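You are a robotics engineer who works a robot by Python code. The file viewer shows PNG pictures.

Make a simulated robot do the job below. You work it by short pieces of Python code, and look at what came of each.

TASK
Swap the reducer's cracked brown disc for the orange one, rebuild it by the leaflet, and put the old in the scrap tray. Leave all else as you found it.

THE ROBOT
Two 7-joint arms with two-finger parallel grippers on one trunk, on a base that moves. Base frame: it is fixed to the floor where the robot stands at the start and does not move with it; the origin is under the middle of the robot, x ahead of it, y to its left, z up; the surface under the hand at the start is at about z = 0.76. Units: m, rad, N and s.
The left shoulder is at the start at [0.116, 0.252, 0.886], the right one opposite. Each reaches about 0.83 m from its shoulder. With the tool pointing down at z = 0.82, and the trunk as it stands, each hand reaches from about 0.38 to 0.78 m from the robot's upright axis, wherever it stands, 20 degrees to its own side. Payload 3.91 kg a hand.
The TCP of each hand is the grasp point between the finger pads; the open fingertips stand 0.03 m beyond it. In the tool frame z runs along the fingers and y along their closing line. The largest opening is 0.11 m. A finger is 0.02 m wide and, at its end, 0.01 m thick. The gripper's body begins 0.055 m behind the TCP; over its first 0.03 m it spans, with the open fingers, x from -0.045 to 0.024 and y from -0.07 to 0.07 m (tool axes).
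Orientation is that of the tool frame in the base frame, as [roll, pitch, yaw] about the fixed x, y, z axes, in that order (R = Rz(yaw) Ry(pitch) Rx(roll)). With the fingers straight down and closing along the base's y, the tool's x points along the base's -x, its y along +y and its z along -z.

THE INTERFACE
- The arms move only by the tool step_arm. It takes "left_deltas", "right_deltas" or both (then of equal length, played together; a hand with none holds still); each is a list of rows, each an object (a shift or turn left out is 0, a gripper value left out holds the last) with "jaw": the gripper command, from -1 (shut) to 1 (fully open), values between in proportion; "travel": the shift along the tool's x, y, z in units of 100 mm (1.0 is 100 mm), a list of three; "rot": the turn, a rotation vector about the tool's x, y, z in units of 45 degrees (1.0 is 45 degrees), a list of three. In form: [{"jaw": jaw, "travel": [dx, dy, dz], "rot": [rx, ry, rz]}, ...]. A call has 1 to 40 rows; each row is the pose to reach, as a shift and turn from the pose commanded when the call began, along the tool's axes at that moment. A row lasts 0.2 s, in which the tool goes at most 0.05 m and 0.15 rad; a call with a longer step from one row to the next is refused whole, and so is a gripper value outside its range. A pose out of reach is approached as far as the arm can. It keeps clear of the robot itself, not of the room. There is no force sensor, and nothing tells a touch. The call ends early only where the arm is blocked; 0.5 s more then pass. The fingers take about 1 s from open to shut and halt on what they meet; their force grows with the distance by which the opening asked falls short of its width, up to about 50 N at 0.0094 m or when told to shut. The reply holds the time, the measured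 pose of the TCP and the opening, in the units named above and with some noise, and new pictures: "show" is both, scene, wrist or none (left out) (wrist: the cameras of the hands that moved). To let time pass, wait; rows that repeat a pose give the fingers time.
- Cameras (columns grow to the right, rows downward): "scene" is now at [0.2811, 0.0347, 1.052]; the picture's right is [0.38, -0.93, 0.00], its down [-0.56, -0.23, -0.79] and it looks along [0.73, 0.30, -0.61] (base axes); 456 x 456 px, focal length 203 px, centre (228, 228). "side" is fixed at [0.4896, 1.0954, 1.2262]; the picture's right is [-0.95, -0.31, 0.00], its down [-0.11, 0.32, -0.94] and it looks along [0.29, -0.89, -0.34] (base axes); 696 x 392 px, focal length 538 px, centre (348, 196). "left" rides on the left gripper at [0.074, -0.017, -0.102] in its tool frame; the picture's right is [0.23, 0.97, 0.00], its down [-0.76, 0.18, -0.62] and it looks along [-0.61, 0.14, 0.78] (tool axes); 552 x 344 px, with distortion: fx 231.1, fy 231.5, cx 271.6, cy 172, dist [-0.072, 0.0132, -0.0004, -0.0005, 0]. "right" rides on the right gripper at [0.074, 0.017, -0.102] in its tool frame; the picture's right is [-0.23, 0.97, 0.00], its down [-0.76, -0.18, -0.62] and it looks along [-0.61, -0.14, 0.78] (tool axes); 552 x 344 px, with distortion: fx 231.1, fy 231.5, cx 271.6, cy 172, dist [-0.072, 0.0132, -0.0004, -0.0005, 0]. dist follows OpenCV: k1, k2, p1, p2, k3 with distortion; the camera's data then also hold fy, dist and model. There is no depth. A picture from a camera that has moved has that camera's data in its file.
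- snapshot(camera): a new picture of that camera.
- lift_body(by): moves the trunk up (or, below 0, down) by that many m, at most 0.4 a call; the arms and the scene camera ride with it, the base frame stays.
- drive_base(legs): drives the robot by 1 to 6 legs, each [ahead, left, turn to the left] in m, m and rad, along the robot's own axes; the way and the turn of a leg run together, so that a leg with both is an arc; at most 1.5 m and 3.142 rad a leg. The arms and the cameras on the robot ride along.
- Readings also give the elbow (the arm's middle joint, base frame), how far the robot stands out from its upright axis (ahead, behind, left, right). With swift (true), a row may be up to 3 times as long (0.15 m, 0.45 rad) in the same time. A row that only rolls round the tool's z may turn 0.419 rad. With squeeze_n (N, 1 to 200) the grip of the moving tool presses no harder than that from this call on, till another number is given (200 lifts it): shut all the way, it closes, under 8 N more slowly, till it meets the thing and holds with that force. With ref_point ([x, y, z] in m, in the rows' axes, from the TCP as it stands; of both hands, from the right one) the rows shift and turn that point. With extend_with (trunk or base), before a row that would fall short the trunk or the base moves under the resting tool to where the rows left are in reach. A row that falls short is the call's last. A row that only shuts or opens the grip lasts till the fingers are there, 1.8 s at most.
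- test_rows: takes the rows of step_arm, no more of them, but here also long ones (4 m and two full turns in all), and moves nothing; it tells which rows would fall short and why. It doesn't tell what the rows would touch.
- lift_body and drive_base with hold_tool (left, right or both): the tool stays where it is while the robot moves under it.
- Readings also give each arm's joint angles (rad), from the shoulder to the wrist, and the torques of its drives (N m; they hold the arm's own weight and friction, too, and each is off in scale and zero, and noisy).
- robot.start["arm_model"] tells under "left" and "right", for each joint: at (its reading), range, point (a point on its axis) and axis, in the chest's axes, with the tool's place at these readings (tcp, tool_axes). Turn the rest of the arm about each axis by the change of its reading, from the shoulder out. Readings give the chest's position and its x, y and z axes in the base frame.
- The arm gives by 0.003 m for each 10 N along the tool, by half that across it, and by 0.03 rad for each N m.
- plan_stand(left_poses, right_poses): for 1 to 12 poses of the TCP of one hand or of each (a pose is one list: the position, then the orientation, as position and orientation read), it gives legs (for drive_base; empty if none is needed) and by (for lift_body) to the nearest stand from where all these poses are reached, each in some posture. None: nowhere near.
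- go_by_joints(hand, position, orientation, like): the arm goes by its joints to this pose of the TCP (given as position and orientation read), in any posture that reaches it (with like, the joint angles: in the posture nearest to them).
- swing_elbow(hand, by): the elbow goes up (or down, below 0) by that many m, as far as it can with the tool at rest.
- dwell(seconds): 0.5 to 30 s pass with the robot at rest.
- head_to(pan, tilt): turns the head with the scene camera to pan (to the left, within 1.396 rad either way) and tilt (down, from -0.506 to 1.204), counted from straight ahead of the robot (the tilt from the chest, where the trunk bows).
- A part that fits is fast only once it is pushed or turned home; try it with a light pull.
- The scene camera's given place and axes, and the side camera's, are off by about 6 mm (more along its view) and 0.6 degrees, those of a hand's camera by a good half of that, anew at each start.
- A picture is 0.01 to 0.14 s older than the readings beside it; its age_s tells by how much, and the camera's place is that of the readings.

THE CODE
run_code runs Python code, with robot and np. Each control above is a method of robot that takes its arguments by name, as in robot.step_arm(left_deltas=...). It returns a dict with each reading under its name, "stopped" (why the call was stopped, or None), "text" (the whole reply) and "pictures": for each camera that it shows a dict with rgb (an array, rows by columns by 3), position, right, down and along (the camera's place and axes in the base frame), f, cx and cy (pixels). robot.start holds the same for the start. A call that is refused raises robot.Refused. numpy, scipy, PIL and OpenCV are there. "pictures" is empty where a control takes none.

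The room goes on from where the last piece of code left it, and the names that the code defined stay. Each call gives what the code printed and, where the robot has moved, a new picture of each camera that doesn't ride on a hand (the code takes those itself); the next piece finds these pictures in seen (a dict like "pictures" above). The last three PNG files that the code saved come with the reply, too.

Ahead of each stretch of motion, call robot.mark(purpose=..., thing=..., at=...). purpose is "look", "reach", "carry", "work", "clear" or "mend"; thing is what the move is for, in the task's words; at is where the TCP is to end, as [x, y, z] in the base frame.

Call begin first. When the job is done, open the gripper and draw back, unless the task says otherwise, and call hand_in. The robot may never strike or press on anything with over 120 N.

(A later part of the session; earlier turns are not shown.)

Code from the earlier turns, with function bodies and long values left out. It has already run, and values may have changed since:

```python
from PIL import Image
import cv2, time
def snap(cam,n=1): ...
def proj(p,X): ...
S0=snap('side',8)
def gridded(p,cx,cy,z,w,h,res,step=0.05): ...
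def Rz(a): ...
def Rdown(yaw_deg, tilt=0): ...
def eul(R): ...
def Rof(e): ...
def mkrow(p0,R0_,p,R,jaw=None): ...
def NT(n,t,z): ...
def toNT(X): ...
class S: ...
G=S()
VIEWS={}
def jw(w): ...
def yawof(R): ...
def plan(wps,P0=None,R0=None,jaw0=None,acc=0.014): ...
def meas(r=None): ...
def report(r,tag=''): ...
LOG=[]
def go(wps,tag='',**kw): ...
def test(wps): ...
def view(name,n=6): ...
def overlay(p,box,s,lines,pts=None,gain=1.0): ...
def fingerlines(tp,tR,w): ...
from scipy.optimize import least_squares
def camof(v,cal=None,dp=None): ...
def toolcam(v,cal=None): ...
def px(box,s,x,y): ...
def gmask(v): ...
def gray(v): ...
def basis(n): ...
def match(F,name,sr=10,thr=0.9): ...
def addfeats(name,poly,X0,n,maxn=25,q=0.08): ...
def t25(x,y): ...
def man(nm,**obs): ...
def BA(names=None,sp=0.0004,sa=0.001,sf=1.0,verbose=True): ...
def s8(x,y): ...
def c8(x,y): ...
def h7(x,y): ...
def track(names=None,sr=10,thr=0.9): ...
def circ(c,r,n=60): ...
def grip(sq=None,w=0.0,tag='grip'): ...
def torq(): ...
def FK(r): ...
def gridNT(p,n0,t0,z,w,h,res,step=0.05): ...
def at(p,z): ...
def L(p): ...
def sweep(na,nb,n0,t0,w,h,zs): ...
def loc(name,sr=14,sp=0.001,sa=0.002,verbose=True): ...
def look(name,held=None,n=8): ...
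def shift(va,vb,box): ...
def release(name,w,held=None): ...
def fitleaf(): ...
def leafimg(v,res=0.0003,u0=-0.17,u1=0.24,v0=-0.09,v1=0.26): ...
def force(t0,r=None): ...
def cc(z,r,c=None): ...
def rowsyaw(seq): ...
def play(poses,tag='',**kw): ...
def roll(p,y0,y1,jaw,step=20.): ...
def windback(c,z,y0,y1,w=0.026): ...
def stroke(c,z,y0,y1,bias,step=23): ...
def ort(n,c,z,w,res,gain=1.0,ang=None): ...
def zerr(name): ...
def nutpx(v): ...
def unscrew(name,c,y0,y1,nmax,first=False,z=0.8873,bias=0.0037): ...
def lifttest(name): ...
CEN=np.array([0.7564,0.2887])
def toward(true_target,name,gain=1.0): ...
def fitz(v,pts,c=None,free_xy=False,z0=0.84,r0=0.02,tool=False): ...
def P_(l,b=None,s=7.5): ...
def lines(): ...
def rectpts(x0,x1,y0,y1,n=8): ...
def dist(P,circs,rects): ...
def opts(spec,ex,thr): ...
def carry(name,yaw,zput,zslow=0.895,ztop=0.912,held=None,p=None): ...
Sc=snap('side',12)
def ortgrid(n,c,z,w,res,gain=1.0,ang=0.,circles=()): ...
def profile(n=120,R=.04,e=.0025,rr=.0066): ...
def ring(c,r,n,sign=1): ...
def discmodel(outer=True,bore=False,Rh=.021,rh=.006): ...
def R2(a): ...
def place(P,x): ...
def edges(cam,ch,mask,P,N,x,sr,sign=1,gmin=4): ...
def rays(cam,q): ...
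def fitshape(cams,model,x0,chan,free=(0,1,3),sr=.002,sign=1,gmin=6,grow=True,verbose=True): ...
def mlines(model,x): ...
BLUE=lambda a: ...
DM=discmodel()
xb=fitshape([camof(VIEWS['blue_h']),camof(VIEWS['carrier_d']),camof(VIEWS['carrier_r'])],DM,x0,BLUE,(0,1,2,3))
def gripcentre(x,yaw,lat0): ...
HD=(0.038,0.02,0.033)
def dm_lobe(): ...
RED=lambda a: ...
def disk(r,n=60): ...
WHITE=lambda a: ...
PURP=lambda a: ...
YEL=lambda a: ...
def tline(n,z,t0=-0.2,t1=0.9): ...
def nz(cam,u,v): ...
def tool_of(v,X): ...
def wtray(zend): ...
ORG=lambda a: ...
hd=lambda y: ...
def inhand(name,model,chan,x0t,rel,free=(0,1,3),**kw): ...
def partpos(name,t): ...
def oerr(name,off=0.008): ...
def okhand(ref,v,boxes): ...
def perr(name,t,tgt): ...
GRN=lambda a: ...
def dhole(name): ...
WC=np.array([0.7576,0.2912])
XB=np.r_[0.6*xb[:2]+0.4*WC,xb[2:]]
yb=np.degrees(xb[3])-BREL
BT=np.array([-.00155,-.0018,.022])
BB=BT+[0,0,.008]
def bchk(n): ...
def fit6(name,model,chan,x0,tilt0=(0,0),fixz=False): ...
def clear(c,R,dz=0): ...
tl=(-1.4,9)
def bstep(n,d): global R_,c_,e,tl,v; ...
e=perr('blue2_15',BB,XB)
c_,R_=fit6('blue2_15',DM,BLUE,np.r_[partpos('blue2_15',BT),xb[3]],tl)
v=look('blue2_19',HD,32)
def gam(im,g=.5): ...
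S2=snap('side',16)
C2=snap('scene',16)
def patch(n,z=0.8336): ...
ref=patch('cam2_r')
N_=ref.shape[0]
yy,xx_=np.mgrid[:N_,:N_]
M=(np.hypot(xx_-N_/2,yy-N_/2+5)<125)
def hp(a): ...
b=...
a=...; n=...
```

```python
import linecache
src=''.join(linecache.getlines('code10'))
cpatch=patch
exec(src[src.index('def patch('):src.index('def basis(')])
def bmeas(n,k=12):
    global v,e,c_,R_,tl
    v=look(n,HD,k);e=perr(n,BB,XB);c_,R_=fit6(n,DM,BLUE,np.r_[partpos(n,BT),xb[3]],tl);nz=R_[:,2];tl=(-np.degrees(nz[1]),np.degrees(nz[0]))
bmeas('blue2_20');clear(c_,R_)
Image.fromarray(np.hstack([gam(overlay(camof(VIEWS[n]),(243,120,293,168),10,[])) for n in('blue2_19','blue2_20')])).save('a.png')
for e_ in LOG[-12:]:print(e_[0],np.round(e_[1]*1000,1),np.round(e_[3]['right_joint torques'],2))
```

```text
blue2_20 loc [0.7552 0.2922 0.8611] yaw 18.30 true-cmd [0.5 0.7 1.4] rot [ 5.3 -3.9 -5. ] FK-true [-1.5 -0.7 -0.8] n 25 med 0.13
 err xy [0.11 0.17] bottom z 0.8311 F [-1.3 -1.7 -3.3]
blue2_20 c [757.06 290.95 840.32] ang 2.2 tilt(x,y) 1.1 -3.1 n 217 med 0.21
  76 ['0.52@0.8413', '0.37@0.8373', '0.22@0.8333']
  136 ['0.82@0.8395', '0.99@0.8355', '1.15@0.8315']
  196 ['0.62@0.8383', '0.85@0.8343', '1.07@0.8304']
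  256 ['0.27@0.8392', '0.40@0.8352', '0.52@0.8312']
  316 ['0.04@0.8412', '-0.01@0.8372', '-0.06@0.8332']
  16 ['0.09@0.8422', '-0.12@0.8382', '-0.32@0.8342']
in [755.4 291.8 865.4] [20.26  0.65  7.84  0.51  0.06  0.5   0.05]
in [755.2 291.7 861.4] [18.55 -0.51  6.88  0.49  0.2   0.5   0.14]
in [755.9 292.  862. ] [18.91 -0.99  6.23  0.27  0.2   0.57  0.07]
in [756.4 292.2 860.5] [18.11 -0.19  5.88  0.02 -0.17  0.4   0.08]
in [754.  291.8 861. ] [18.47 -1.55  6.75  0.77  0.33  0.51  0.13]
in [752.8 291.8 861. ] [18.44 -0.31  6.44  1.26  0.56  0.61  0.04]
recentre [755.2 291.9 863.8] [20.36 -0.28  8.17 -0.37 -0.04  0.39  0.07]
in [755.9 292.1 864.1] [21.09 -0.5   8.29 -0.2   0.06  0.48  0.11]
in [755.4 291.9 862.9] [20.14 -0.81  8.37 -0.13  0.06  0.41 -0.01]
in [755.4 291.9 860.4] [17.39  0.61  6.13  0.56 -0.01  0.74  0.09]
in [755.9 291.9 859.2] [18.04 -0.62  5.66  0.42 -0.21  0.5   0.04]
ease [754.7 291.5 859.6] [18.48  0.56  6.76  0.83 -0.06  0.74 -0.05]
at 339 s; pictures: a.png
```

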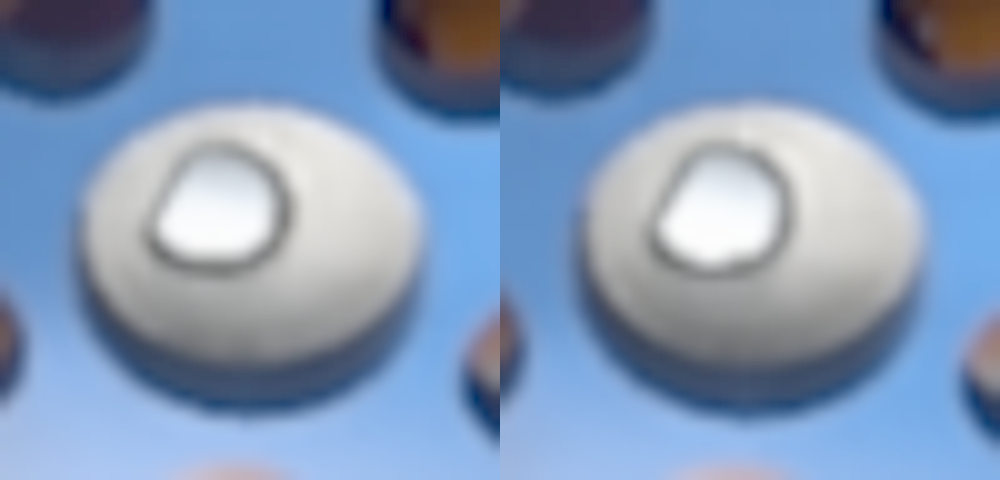

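```python
z1=0.8627
play([(np.array([0.7549,0.2916,0.8615]),G.R,-1),(np.array([0.7553,0.2917,z1]),G.R,-1),(np.array([0.7557,0.2917,z1]),G.R,-1)],'recentre')
bmeas('blue2_21');print((c_-0.008*R_[:,2])*1000)
Image.fromarray(np.hstack([gam(overlay(camof(VIEWS[n]),(243,120,293,168),10,[])) for n in('blue2_17','blue2_20','blue2_21')])).save('a.png')
```

```text
recentre t=339.6 p [0.7569 0.2919 0.8612] yaw 18.31 err mm [ 1.2  0.2 -1.5] tool [-1.2 -0.2] mrad [ 1.5 -2.7 -4.8] open 67.3 
blue2_21 loc [0.7555 0.2922 0.8615] yaw 18.39 true-cmd [-0.2  0.5 -1.2] rot [ 2.4 -2.5 -3.5] FK-true [-1.8 -0.7 -0.8] n 25 med 0.09
 err xy [0.3  0.16] bottom z 0.8315 F [-1.  -0.2  2.1]
blue2_21 c [757.37 290.97 840.54] ang 2.4 tilt(x,y) 1.1 -3.1 n 216 med 0.25
[757.8057 291.1228 832.5523]
at 340 s; pictures: scene, side, a.png
```

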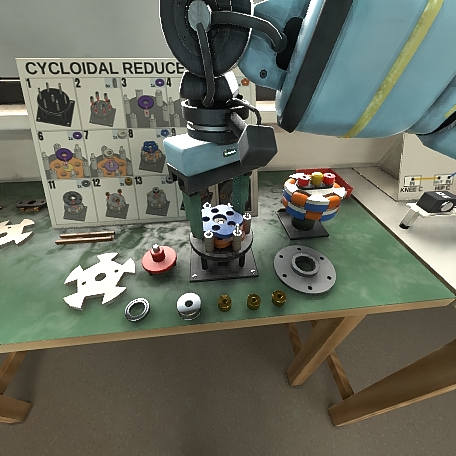

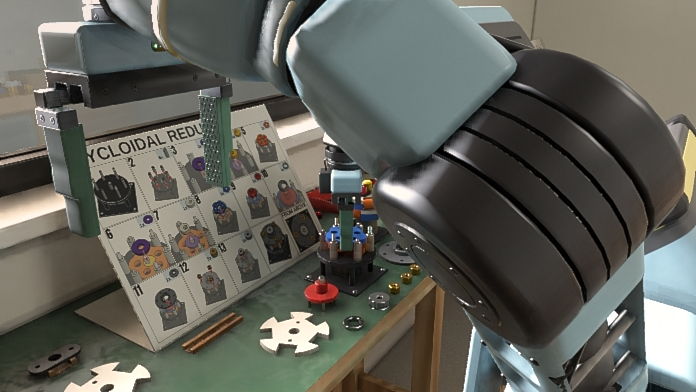

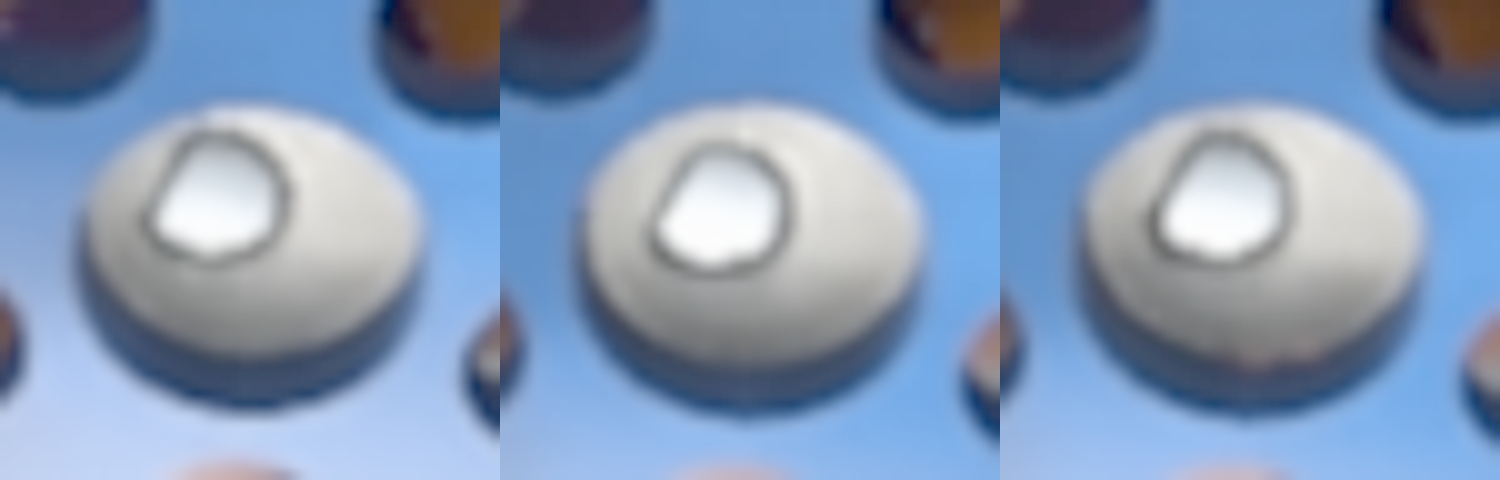

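```python
go([dict(p=G.P+[0.0003,0.0001,-0.0045],v=0.001)],'in');bmeas('blue2_22');print((c_-0.008*R_[:,2])*1000)
Image.fromarray(np.hstack([gam(overlay(camof(VIEWS[n]),(243,120,293,168),10,[])) for n in('blue2_21','blue2_22')])).save('a.png')
```

```text
in t=340.7 p [0.7552 0.2915 0.8616] yaw 18.37 err mm [-0.8 -0.3  3.4] tool [ 0.9 -0. ] mrad [ 5.3 -4.6 -3.8] open 67.3 
blue2_22 loc [0.7553 0.2924 0.8608] yaw 18.41 true-cmd [-0.7  0.6  2.6] rot [ 5.  -5.  -3.1] FK-true [-1.4 -0.5 -0.4] n 25 med 0.09
 err xy [0.24 0.42] bottom z 0.8309 F [-1.1 -0.3 -4. ]
blue2_22 c [757.27 291.21 839.91] ang 2.4 tilt(x,y) 1.2 -3.4 n 216 med 0.22
[757.7427 291.3751 831.9238]
at 341 s; pictures: scene, side, a.png
```

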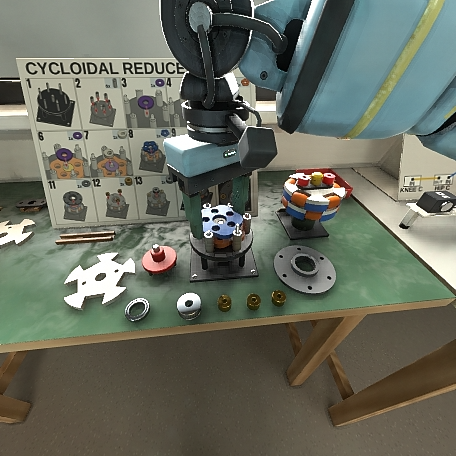

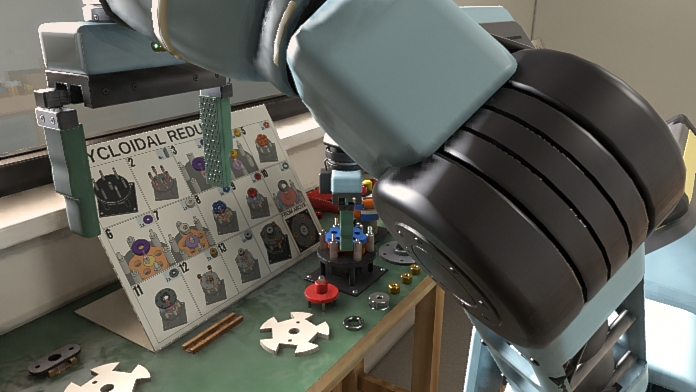

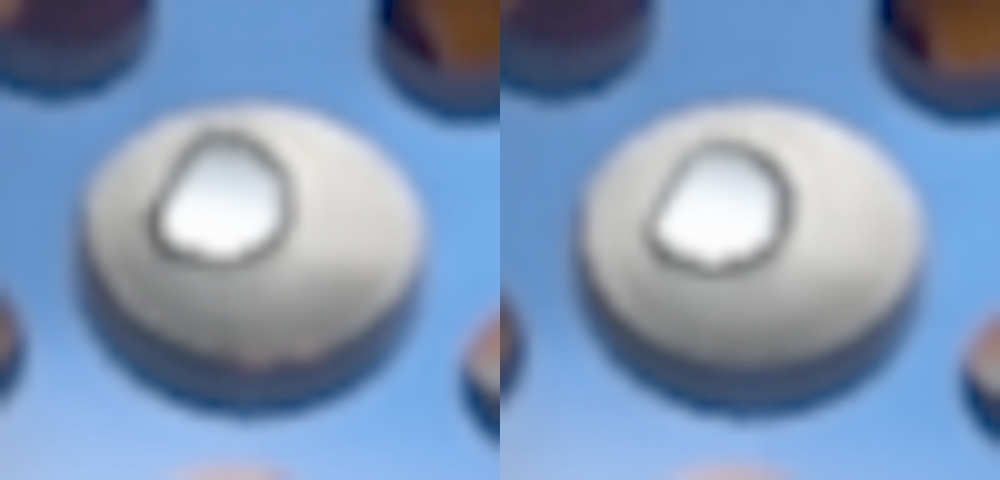

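```python
clear(c_,R_)
out=[]
for n in VIEWS:
    c=camof(VIEWS[n]);X=np.array([np.r_[CEN[:2],0.83]]);d=X[0]-c['position']
    if d@c['along']>0.02:
        u=proj(c,X)[0];el=np.degrees(np.arcsin(-d[2]/np.linalg.norm(d)))
        if 0<u[0]<552 and 0<u[1]<344 and el<48:out.append((n,np.round(u),round(el),round(np.linalg.norm(d),3)))
print(out)
S2=snap('side',32);C2=snap('scene',32)
Image.fromarray(np.hstack([gam(overlay(S0,(312,215,384,275),10,[]),.7),gam(overlay(S2,(312,215,384,275),10,[]),.7)])).save('a.png')
Image.fromarray(overlay(C2,(25,75,260,225),6,[])).save('b.png')
Image.fromarray(np.hstack([gam(overlay(camof(VIEWS[n]),(290,90,370,215),8,[]),.7) for n in('cam2_r','blue2_22')])).save('c.png')
```

```text
76 ['0.23@0.8410', '0.06@0.8370', '-0.10@0.8329']
  136 ['0.88@0.8390', '1.06@0.8350', '1.25@0.8310']
  196 ['0.92@0.8377', '1.16@0.8337', '1.41@0.8297']
  256 ['0.57@0.8386', '0.71@0.8346', '0.86@0.8306']
  316 ['0.17@0.8408', '0.12@0.8368', '0.08@0.8328']
  16 ['-0.04@0.8420', '-0.27@0.8380', '-0.49@0.8340']
[('v4', array([231., 283.]), 26, np.float64(0.201)), ('knob_t', array([225., 314.]), 19, np.float64(0.193)), ('knob_r', array([225., 315.]), 19, np.float64(0.193)), ('nutB_d', array([293., 306.]), 21, np.float64(0.184)), ('nutB_r', array([295., 306.]), 21, np.float64(0.184)), ('nutA_d', array([354., 299.]), 21, np.float64(0.187)), ('nutA_r', array([355., 301.]), 21, np.float64(0.187)), ('nutC_d', array([406., 290.]), 21, np.float64(0.192)), ('nutC_r', array([409., 294.]), 20, np.float64(0.19)), ('bearing_d', array([ 98., 307.]), 16, np.float64(0.219)), ('bearing_r', array([ 98., 308.]), 16, np.float64(0.22)), ('carrier_d', array([118., 226.]), 31, np.float64(0.171)), ('carrier_r', array([117., 229.]), 30, np.float64(0.17)), ('blue_d', array([536., 206.]), 25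, np.float64(0.177)), ('blue_r', array([543., 209.]), 25, np.float64(0.175)), ('or_h', array([533., 280.]), 17, np.float64(0.291)), ('blue2_h', array([518., 185.]), 29, np.float64(0.182)), ('blue2_g', array([536., 207.]), 25, np.float64(0.176))]
at 341 s; pictures: a.png, b.png, c.png
```

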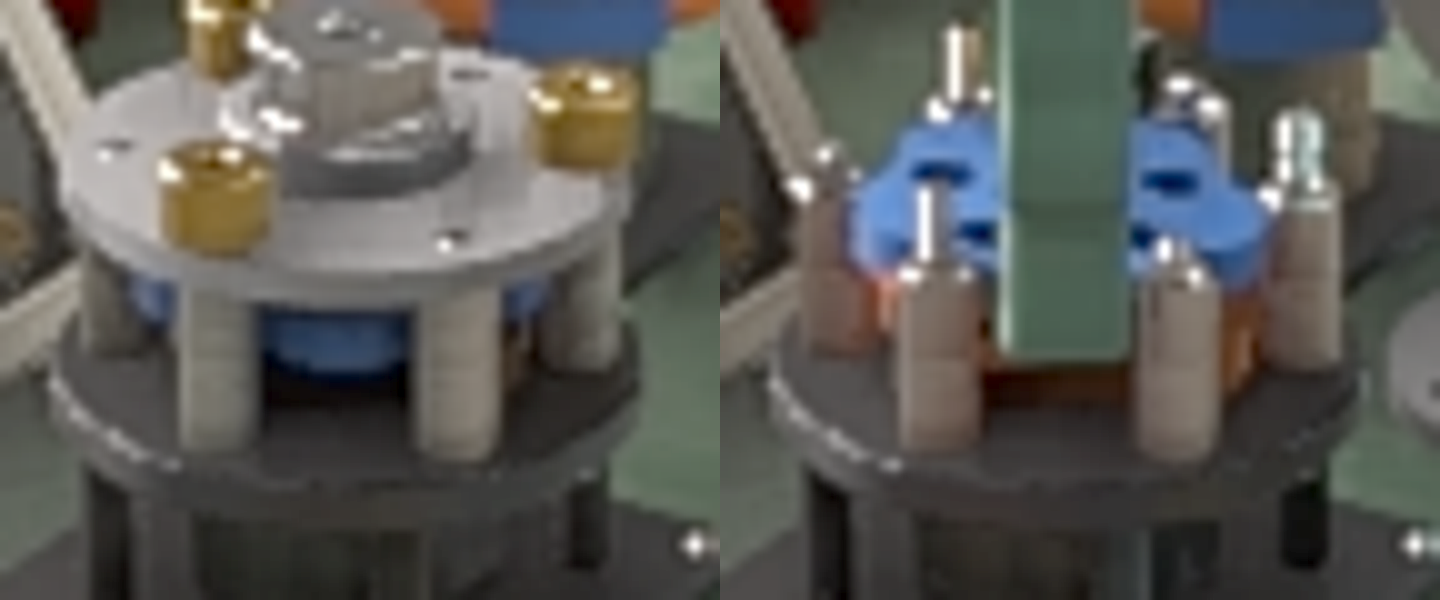

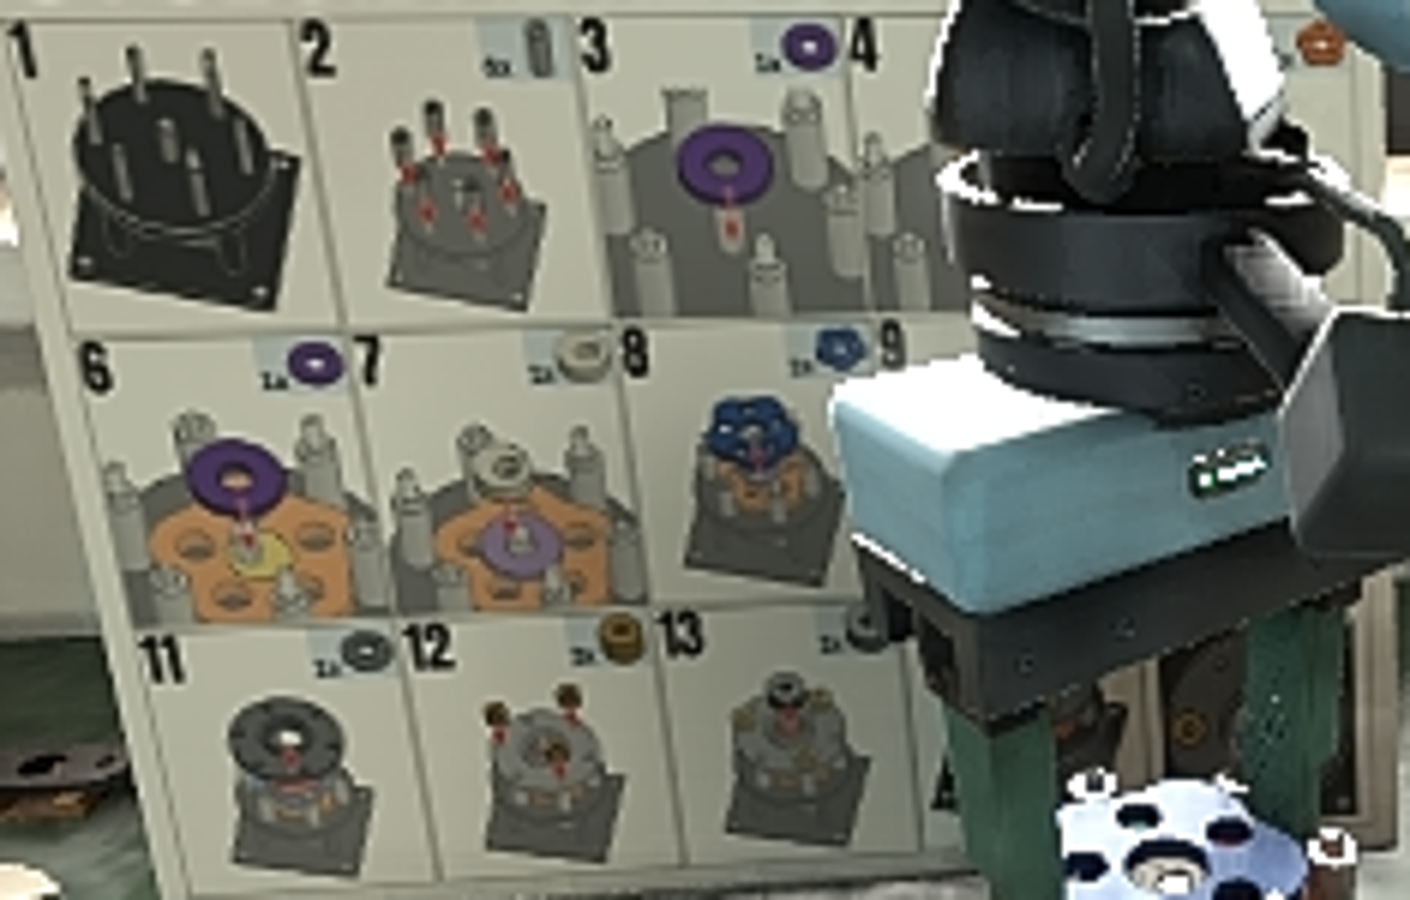

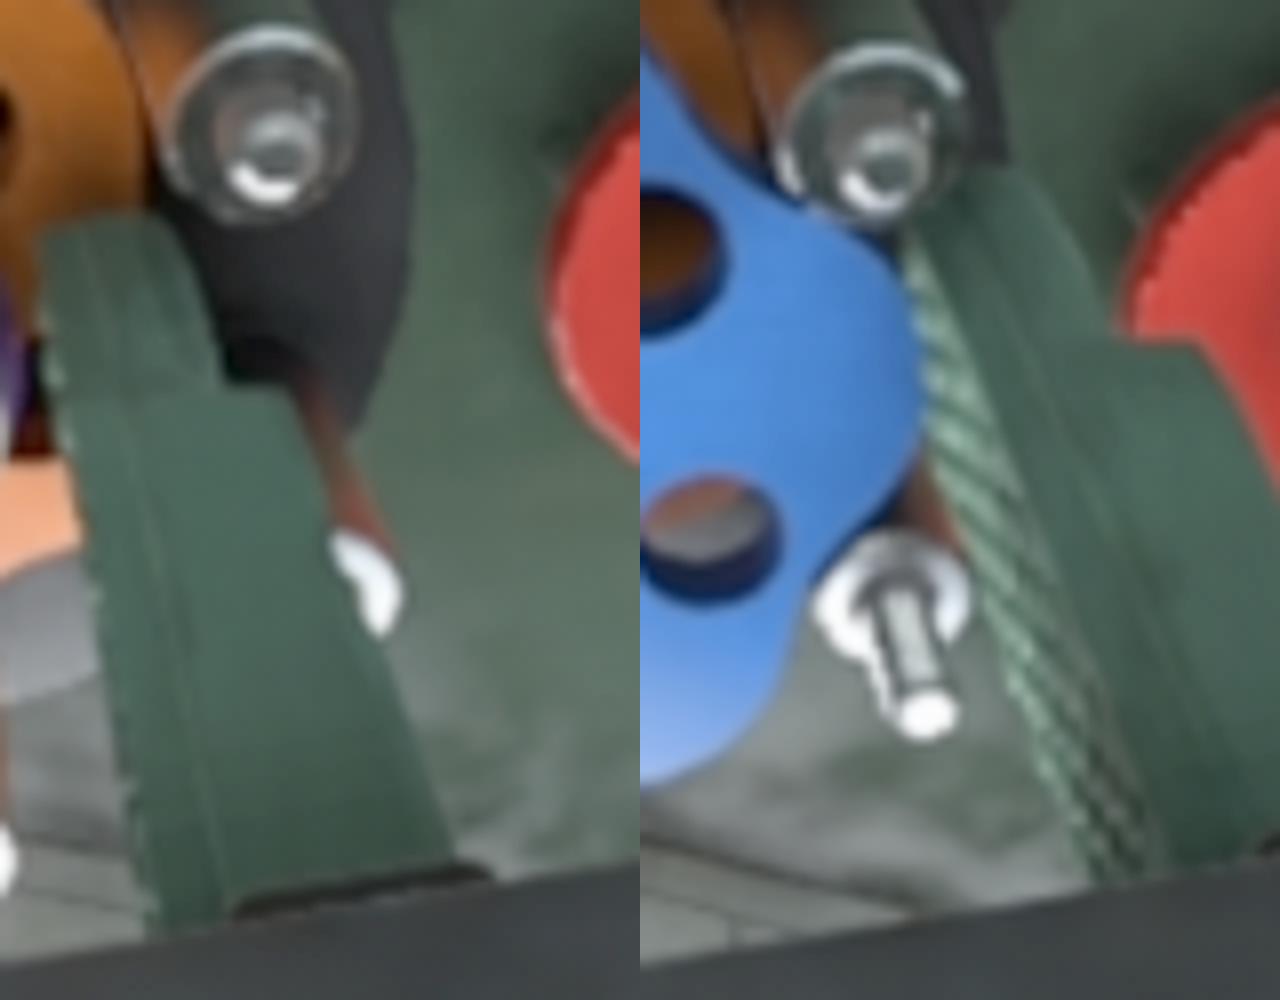

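```python
z1=0.8622
play([(np.array([0.7558,0.2917,0.8605]),G.R,-1),(np.array([0.7560,0.2917,z1]),G.R,-1),(np.array([0.7566,0.2918,z1]),G.R,-1),(np.array([0.7571,0.2919,z1-.0003]),G.R,-1)],'hug')
bmeas('blue2_23');print((c_-0.008*R_[:,2])*1000)
def camshift(n,ref='cam2_r'):
    from scipy.ndimage import map_coordinates as mc
    a=hp(cpatch(ref));b=hp(cpatch(n));Nn=a.shape[0];y_,x_=np.mgrid[:Nn,:Nn];Mk=(np.hypot(x_-Nn/2,y_-Nn/2+5)<125);aa=(a[Mk]-a[Mk].mean())/a[Mk].std()
    def f(q):
        T=cv2.getRotationMatrix2D((Nn/2,Nn/2),q[2],1);T[:,2]+=[-q[1]*20,-q[0]*20]
        X=T@np.array([x_[Mk],y_[Mk],np.ones(Mk.sum())]);w=mc(b,[X[1],X[0]],order=1);return (w-w.mean())/w.std()-aa
    q=least_squares(f,[0,0,0.],x_scale=[.1,.1,2]).x;print(n,'D-hole',np.round(q,2),'cam',np.round(CEN[:2]*1000+q[:2]+R2(np.radians(q[2]))@((WC-CEN[:2])*1000),2))
for n in('blue2_20','blue2_21','blue2_22','blue2_23'):camshift(n)
Image.fromarray(np.hstack([gam(overlay(camof(VIEWS[n]),(243,120,293,168),10,[])) for n in('blue2_21','blue2_22','blue2_23')])).save('a.png')
```

```text
hug t=341.7 p [0.7557 0.2936 0.8618] yaw 18.37 err mm [-1.4  1.7 -0.1] tool [0.8 2.1] mrad [ 0.6  0.2 -3.8] open 67.3 
blue2_23 loc [0.7561 0.293  0.862 ] yaw 18.42 true-cmd [-1.   1.1  0.1] rot [ 1.2 -1.1 -3. ] FK-true [-1.7 -0.1 -1.2] n 25 med 0.11
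 err xy [0.85 0.86] bottom z 0.8320 F [-0.5  0.5  0.5]
blue2_23 c [757.91 291.7  841.14] ang 2.2 tilt(x,y) 0.8 -3.2 n 212 med 0.21
[758.3563 291.8065 833.1546]
blue2_20 D-hole [ 0.2   0.36 -2.56] cam [757.91 291.5 ]
blue2_21 D-hole [ 0.04  0.34 -2.65] cam [757.75 291.48]
blue2_22 D-hole [-0.01  0.48 -4.36] cam [757.78 291.58]
blue2_23 D-hole [ 0.3   0.51 -3.56] cam [758.05 291.63]
at 342 s; pictures: scene, side, a.png
```

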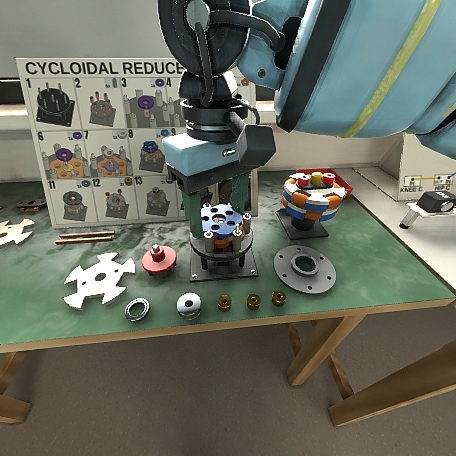

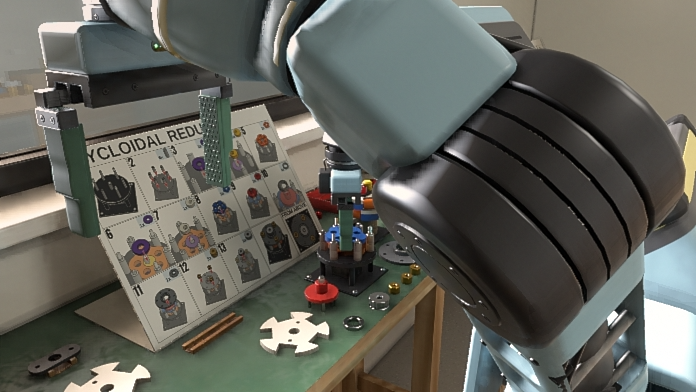

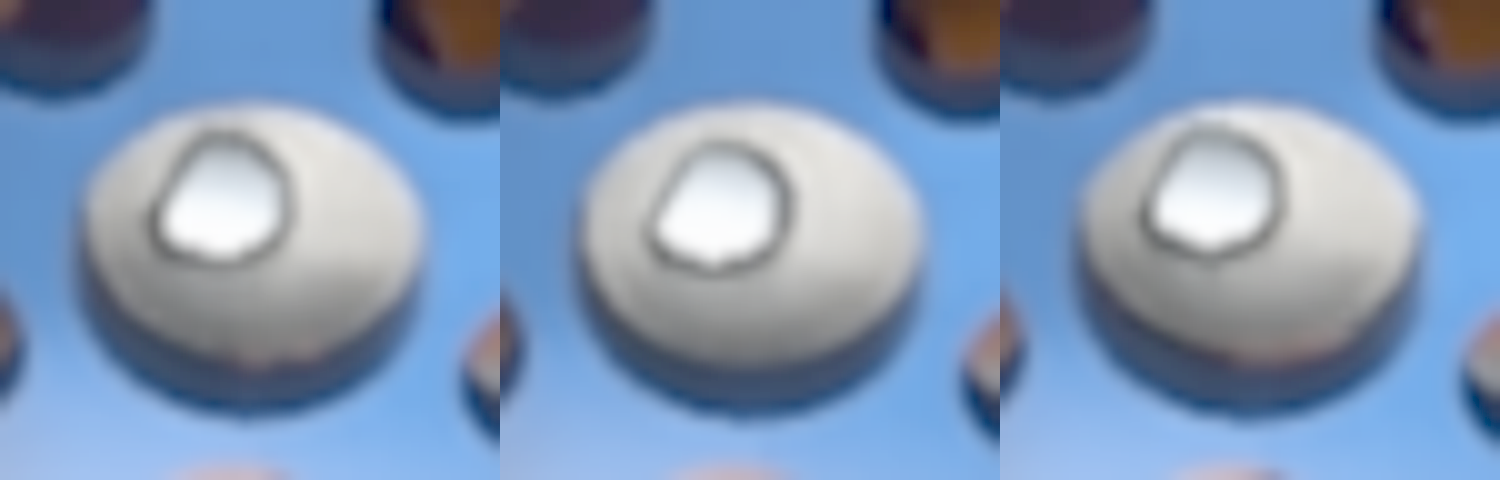

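```python
play([(np.array([0.7567,0.2919,0.8610]),G.R,-1),(np.array([0.7565,0.2920,0.8600]),G.R,-1),(np.array([0.7564,0.2920,0.8590]),G.R,-1),(np.array([0.7563,0.2920,0.8582]),G.R,-1)],'in')
bmeas('blue2_24');print((c_-0.008*R_[:,2])*1000);camshift('blue2_24')
Image.fromarray(np.hstack([gam(overlay(camof(VIEWS[n]),(243,120,293,168),10,[])) for n in('blue2_22','blue2_23','blue2_24')])).save('a.png')
```

```text
in t=342.6 p [0.756  0.2928 0.8578] yaw 18.37 err mm [-0.3  0.8 -0.4] tool [0.  0.9] mrad [ 1.2 -1.7 -3.8] open 67.3 
blue2_24 loc [0.7557 0.2923 0.8586] yaw 18.40 true-cmd [-0.6  0.3  0.4] rot [ 2.3 -1.8 -3.4] FK-true [-1.6 -0.3 -1.3] n 24 med 0.11
 err xy [0.48 0.22] bottom z 0.8286 F [-1.1 -1.3  0.3]
blue2_24 c [757.57 291.06 837.59] ang 2.3 tilt(x,y) 0.8 -3.3 n 219 med 0.22
[758.0338 291.173  829.6012]
blue2_24 D-hole [0.06 0.29 0.96] cam [757.62 291.51]
at 343 s; pictures: scene, side, a.png
```

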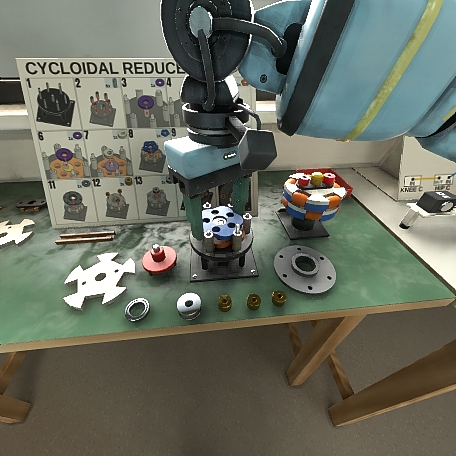

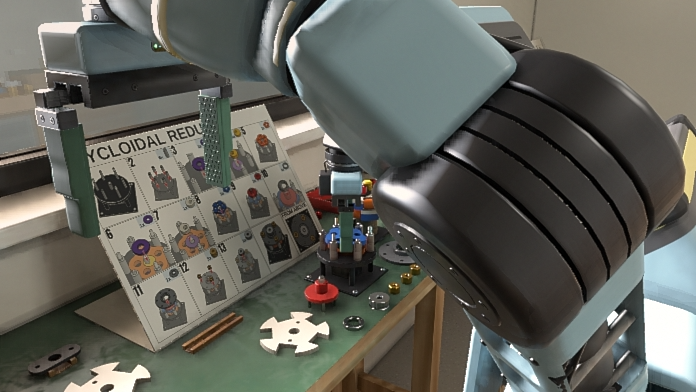

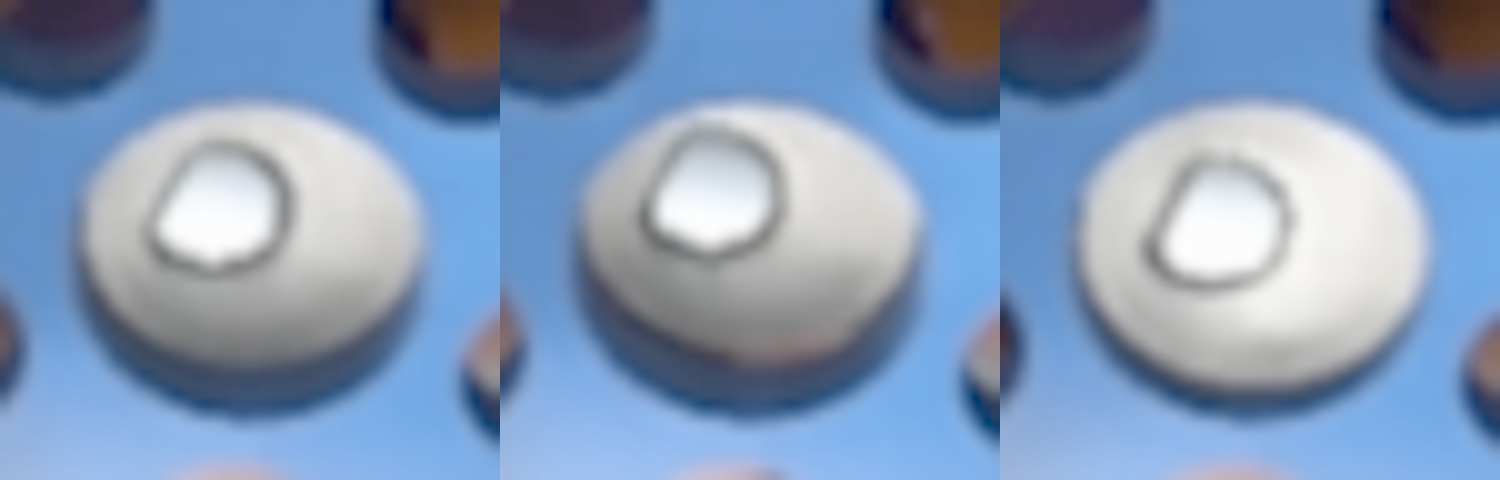

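```python
go([dict(p=np.array([0.7550,0.2917,0.8530]),yaw=yb+1.0,v=0.0015)],'seat')
bmeas('blue2_25');print((c_-0.008*R_[:,2])*1000)
Image.fromarray(overlay(camof(v),(190,50,350,200),6,mlines(DM,xb))).save('a.png')
```

```text
seat t=343.6 p [0.7549 0.2932 0.8537] yaw 18.83 err mm [-0.1  1.5  0.7] tool [-0.4  1.5] mrad [ 2.8 -3.3 -1.1] open 67.3 
blue2_25 loc [0.7549 0.293  0.8543] yaw 18.84 true-cmd [-0.1  1.3  1.3] rot [ 3.3 -4.3 -0.8] FK-true [-1.6 -1.  -0.3] n 21 med 0.11
 err xy [-0.2   0.93] bottom z 0.8243 F [-2.3 -2.9 -6.1]
blue2_25 c [756.79 291.73 833.45] ang 2.8 tilt(x,y) 0.9 -3.3 n 210 med 0.22
[757.253  291.852  825.4627]
at 344 s; pictures: scene, side, a.png
```

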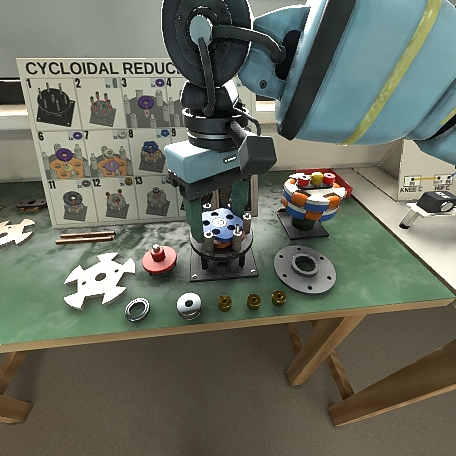

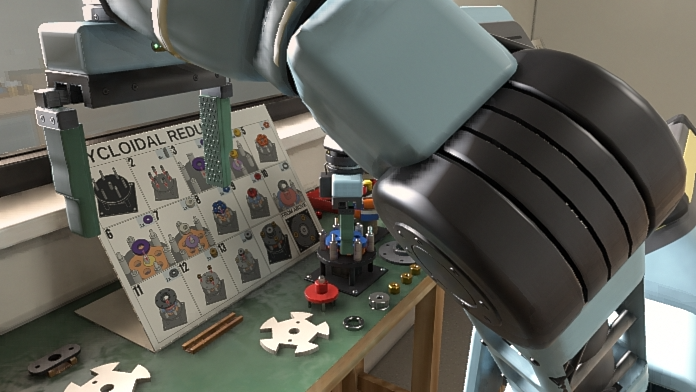

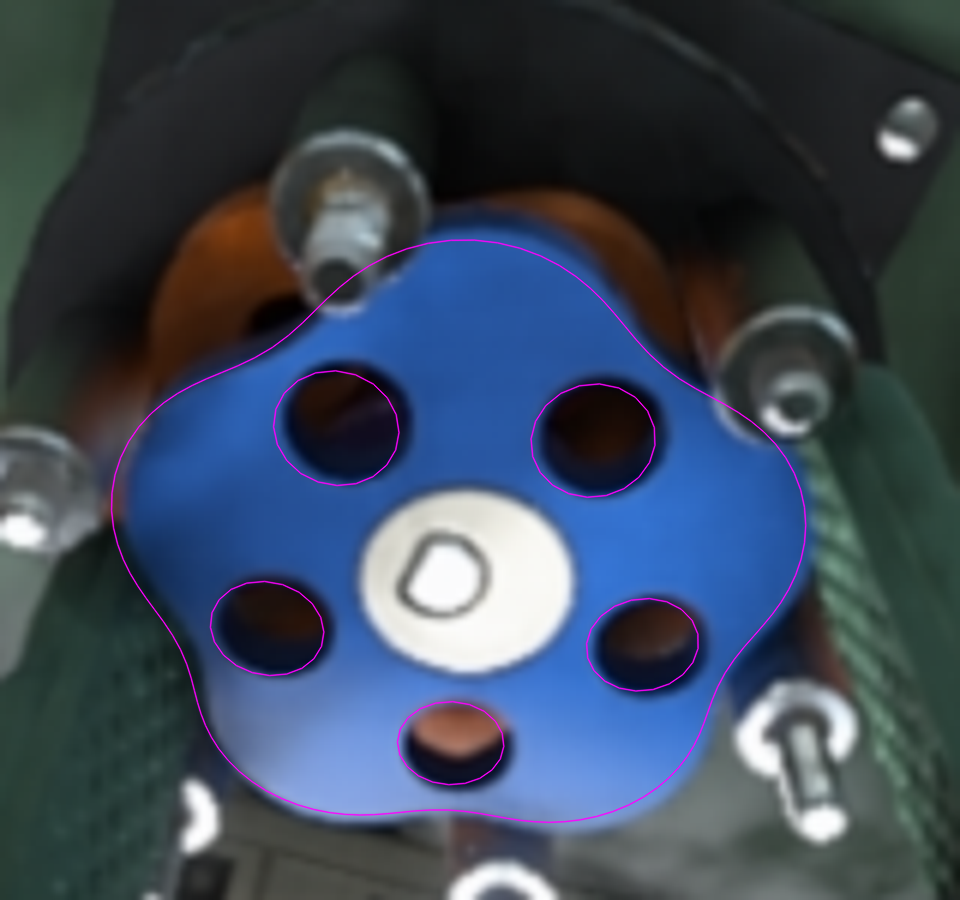

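```python
go([dict(p=np.array([0.7552,0.2909,0.8548]),v=0.001)],'centre')
bmeas('blue2_26')
robot.mark(purpose='clear',thing='blue disc',at=L(at(G.P,0.90)))
grip(None,0.077,'release');bmeas('blue2_r');print(DM[0][DM[2]==0].mean(0),np.linalg.norm(DM[0][DM[2]==0]-DM[0][DM[2]==0].mean(0),axis=1).mean())
Image.fromarray(overlay(camof(v),(190,50,350,200),6,mlines(DM,xb))).save('a.png')
```

```text
centre t=344.4 p [0.7553 0.2927 0.8538] yaw 18.83 err mm [ 0.1  1.8 -1. ] tool [-0.7  1.7] mrad [ 2.5 -2.3 -1.1] open 67.3 
blue2_26 loc [0.7553 0.2924 0.8545] yaw 18.87 true-cmd [ 0.1  1.5 -0.3] rot [ 3.7 -3.2 -0.3] FK-true [-1.5 -0.5 -0.6] n 21 med 0.13
 err xy [0.14 0.34] bottom z 0.8245 F [-2.2 -0.9 -0.7]
blue2_26 c [757.11 291.15 833.75] ang 2.8 tilt(x,y) 0.8 -3.0 n 210 med 0.22
release t=345.4 p [0.7553 0.292  0.8529] yaw 18.77 err mm [ 0.1  1.1 -1.9] tool [-0.5  1. ] mrad [ 0.6  0.2 -2.1] open 77.3 
blue2_r loc [0.7553 0.2922 0.8535] yaw 18.85 true-cmd [ 0.1  1.3 -1.3] rot [ 1.9 -1.1 -0.7] FK-true [-1.4 -0.4 -0.8] n 19 med 0.10
 err xy [0.12 0.11] bottom z 0.8235 F [-1.   0.1  1.3]
blue2_r c [757.61 291.4  833.19] ang 2.9 tilt(x,y) -0.2 -0.2 n 210 med 0.21
[0.021 0.   ] 0.005999999999999999
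at 345 s; pictures: scene, side, a.png
```

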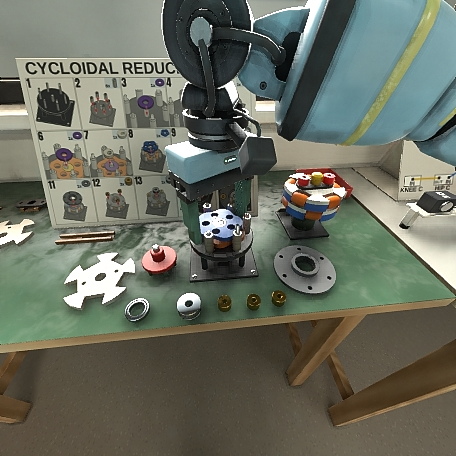

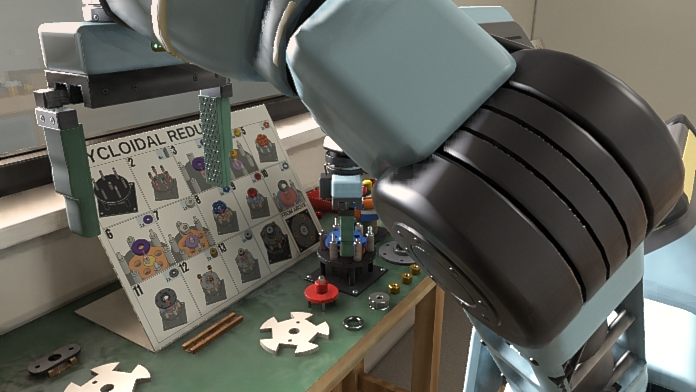

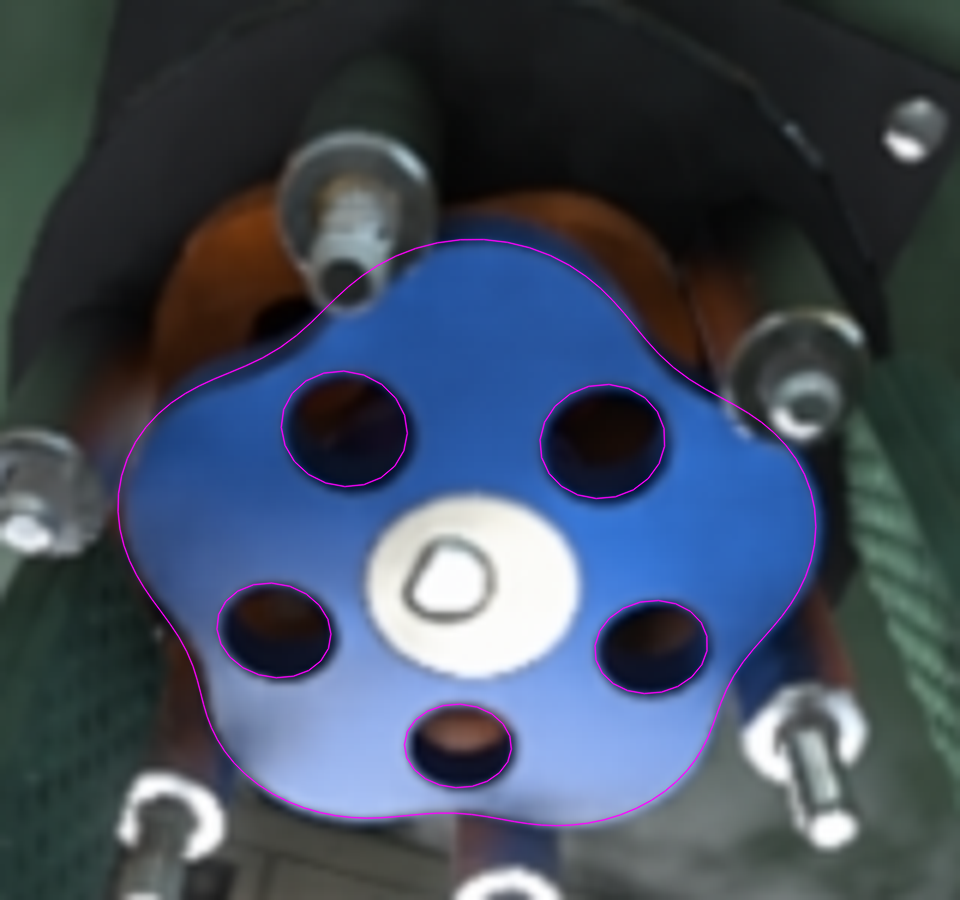

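```python
XB2=np.r_[0.7575,0.2914,0.8334,np.radians(2.9)]
Image.fromarray(np.hstack([gam(overlay(camof(VIEWS[n]),(215,60,330,190),4,[]),.7) for n in('car_g','car_p','carrier_d','carrier_r')])).save('a.png')
for n in('car_g','car_p','carrier_d','carrier_r'):
    a=inhand(n,disk(0.0268),RED,[0,0,0.0335],0,free=(0,1),verbose=False);print(n,a[0],VIEWS[n]['tp'],VIEWS[n]['cmd'][0],yawof(camof(VIEWS[n])['tR2']),camof(VIEWS[n])['tp2'])
S2=snap('side',24);C2=snap('scene',24)
Image.fromarray(np.hstack([gam(overlay(S2,(296,270,346,315),14,[]),.7),gam(overlay(C2,(135,240,185,285),14,[]),.7)])).save('b.png')
ims=[]
for n in('blue2_r','bearing_d','bearing_r','or_u','or_1'):
    c=camof(VIEWS[n]);print(n,proj(c,np.array([[0.7647,0.3893,0.775]])))
```

```text
car_g [ 0.0004 -0.0004  0.0335] [0.7561 0.2874 0.8729] [0.7553 0.2879 0.8728] 15.517428956737524 [0.7564 0.2879 0.8725]
car_p [ 0.0006 -0.0003  0.0335] [0.7549 0.2901 0.8996] [0.7558 0.2884 0.9008] 15.469046313354937 [0.7557 0.2898 0.8997]
carrier_d [ 0.0006 -0.0001  0.0335] [0.7647 0.39   0.8164] [0.7662 0.3893 0.8145] -13.80382006654778 [0.7648 0.3895 0.8168]
carrier_r [-0.0005  0.0019  0.0335] [0.7636 0.3893 0.8144] [0.7662 0.3893 0.8145] -13.829389746802951 [0.7647 0.3893 0.8147]
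blue2_r [[378.513  129.6437]]
bearing_d [[241.3171 229.2956]]
bearing_r [[241.4531 229.5206]]
or_u [[372.7682 106.3672]]
or_1 [[370.9979 106.8266]]
at 345 s; pictures: a.png, b.png
```

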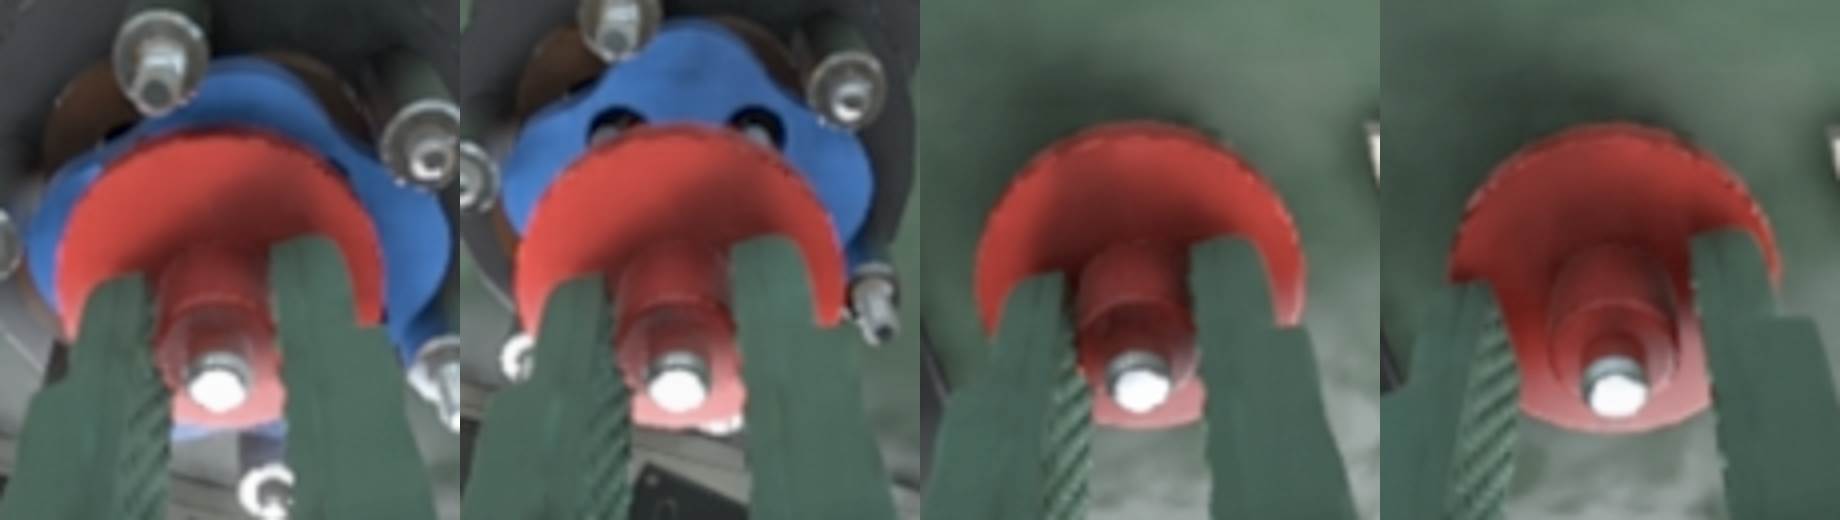

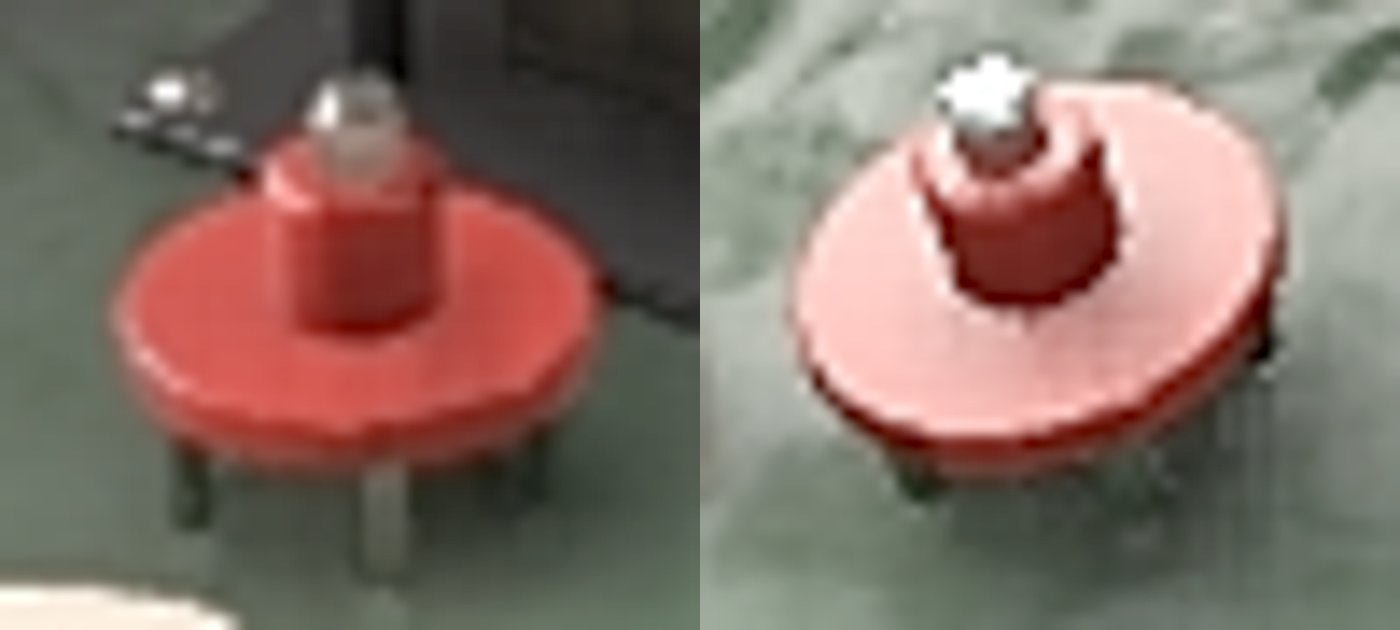

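```python
from scipy.ndimage import map_coordinates as mc
def pinfit(cam,cxy,ztop,a0,k,zs,sign):
    # flange centre across the view, then pin k's offset across the view
    im=cam['rgb'].astype(float);o=cam['position'];d=np.array(cxy)-o[:2];d/=np.linalg.norm(d);u=np.array([-d[1],d[0]])
    s=np.arange(-.035,.035,.0001);red=im[...,0]-im[...,1]
    pr=np.mean([mc(red,proj(cam,np.c_[cxy+s[:,None]*u,np.full(len(s),z)])[:,::-1].T,order=3) for z in(ztop-.0012,ztop-.002,ztop-.003)],0)
    g=np.gradient(cv2.GaussianBlur(pr[:,None],(0,0),5)[:,0]);l=s[:150][g[:150].argmax()];r=s[-150:][g[-150:].argmin()];c=np.array(cxy)+u*(l+r)/2
    out=[]
    for kk,sg,zz in zip(k,sign,zs):
        pc_=c+0.021*hd(a0+72*kk);s2=np.arange(-.006,.006,.0001);gr=im[...,0]*1.0
        pr=np.mean([mc(gr,proj(cam,np.c_[pc_+s2[:,None]*u,np.full(len(s2),z)])[:,::-1].T,order=3) for z in np.linspace(*zz,6)],0)*sg
        pr=pr-np.linspace(pr[0],pr[-1],len(pr));w=np.clip(pr-pr.max()*.4,0,None);off=(w*s2).sum()/w.sum();tang=hd(a0+72*kk+90)@u
        out.append((round((a0+72*kk)%360),round(off*1000,2),round(np.degrees(off/0.021/tang),1)))
    print('flange dia %.1f'%((r-l)*1000),out);return c
S2=snap('side',48)
c=pinfit(S2,np.array([0.7655,0.3905]),0.7833,-26.1,[2,1],[(.762,.772),(.762,.770)],[1,-1])
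ln=[cc(0.7833,0.0268,c)]+[np.array([np.r_[c+0.021*hd(-26.1+72*k),z] for z in(0.76,0.779)]) for k in range(5)]
a=gam(overlay(S2,(296,270,346,315),14,ln),.7)
c=pinfit(Sc,np.array([0.7557,0.2895]),0.8662,3.2,[1,2],[(.845,.855),(.845,.855)],[-1,-1])
ln=[cc(0.8662,0.0268,c)]+[np.array([np.r_[c+0.021*hd(3.2+72*k),z] for z in(0.843,0.862)]) for k in range(5)]
Image.fromarray(np.hstack([a,gam(overlay(Sc,(322,208,372,253),14,ln),.7)])).save('a.png')
Image.fromarray(np.hstack([gam(overlay(camof(VIEWS[n]),(240,75,305,115),12,[]),.6) for n in('car_p','carrier_d')])).save('b.png')
```

```text
flange dia 50.5 [(118, np.float64(0.3), np.float64(-0.8)), (46, np.float64(0.13), np.float64(-0.8))]
flange dia 46.3 [(75, np.float64(2.92), np.float64(-9.5)), (147, np.float64(2.15), np.float64(-7.5))]
at 345 s; pictures: a.png, b.png
```

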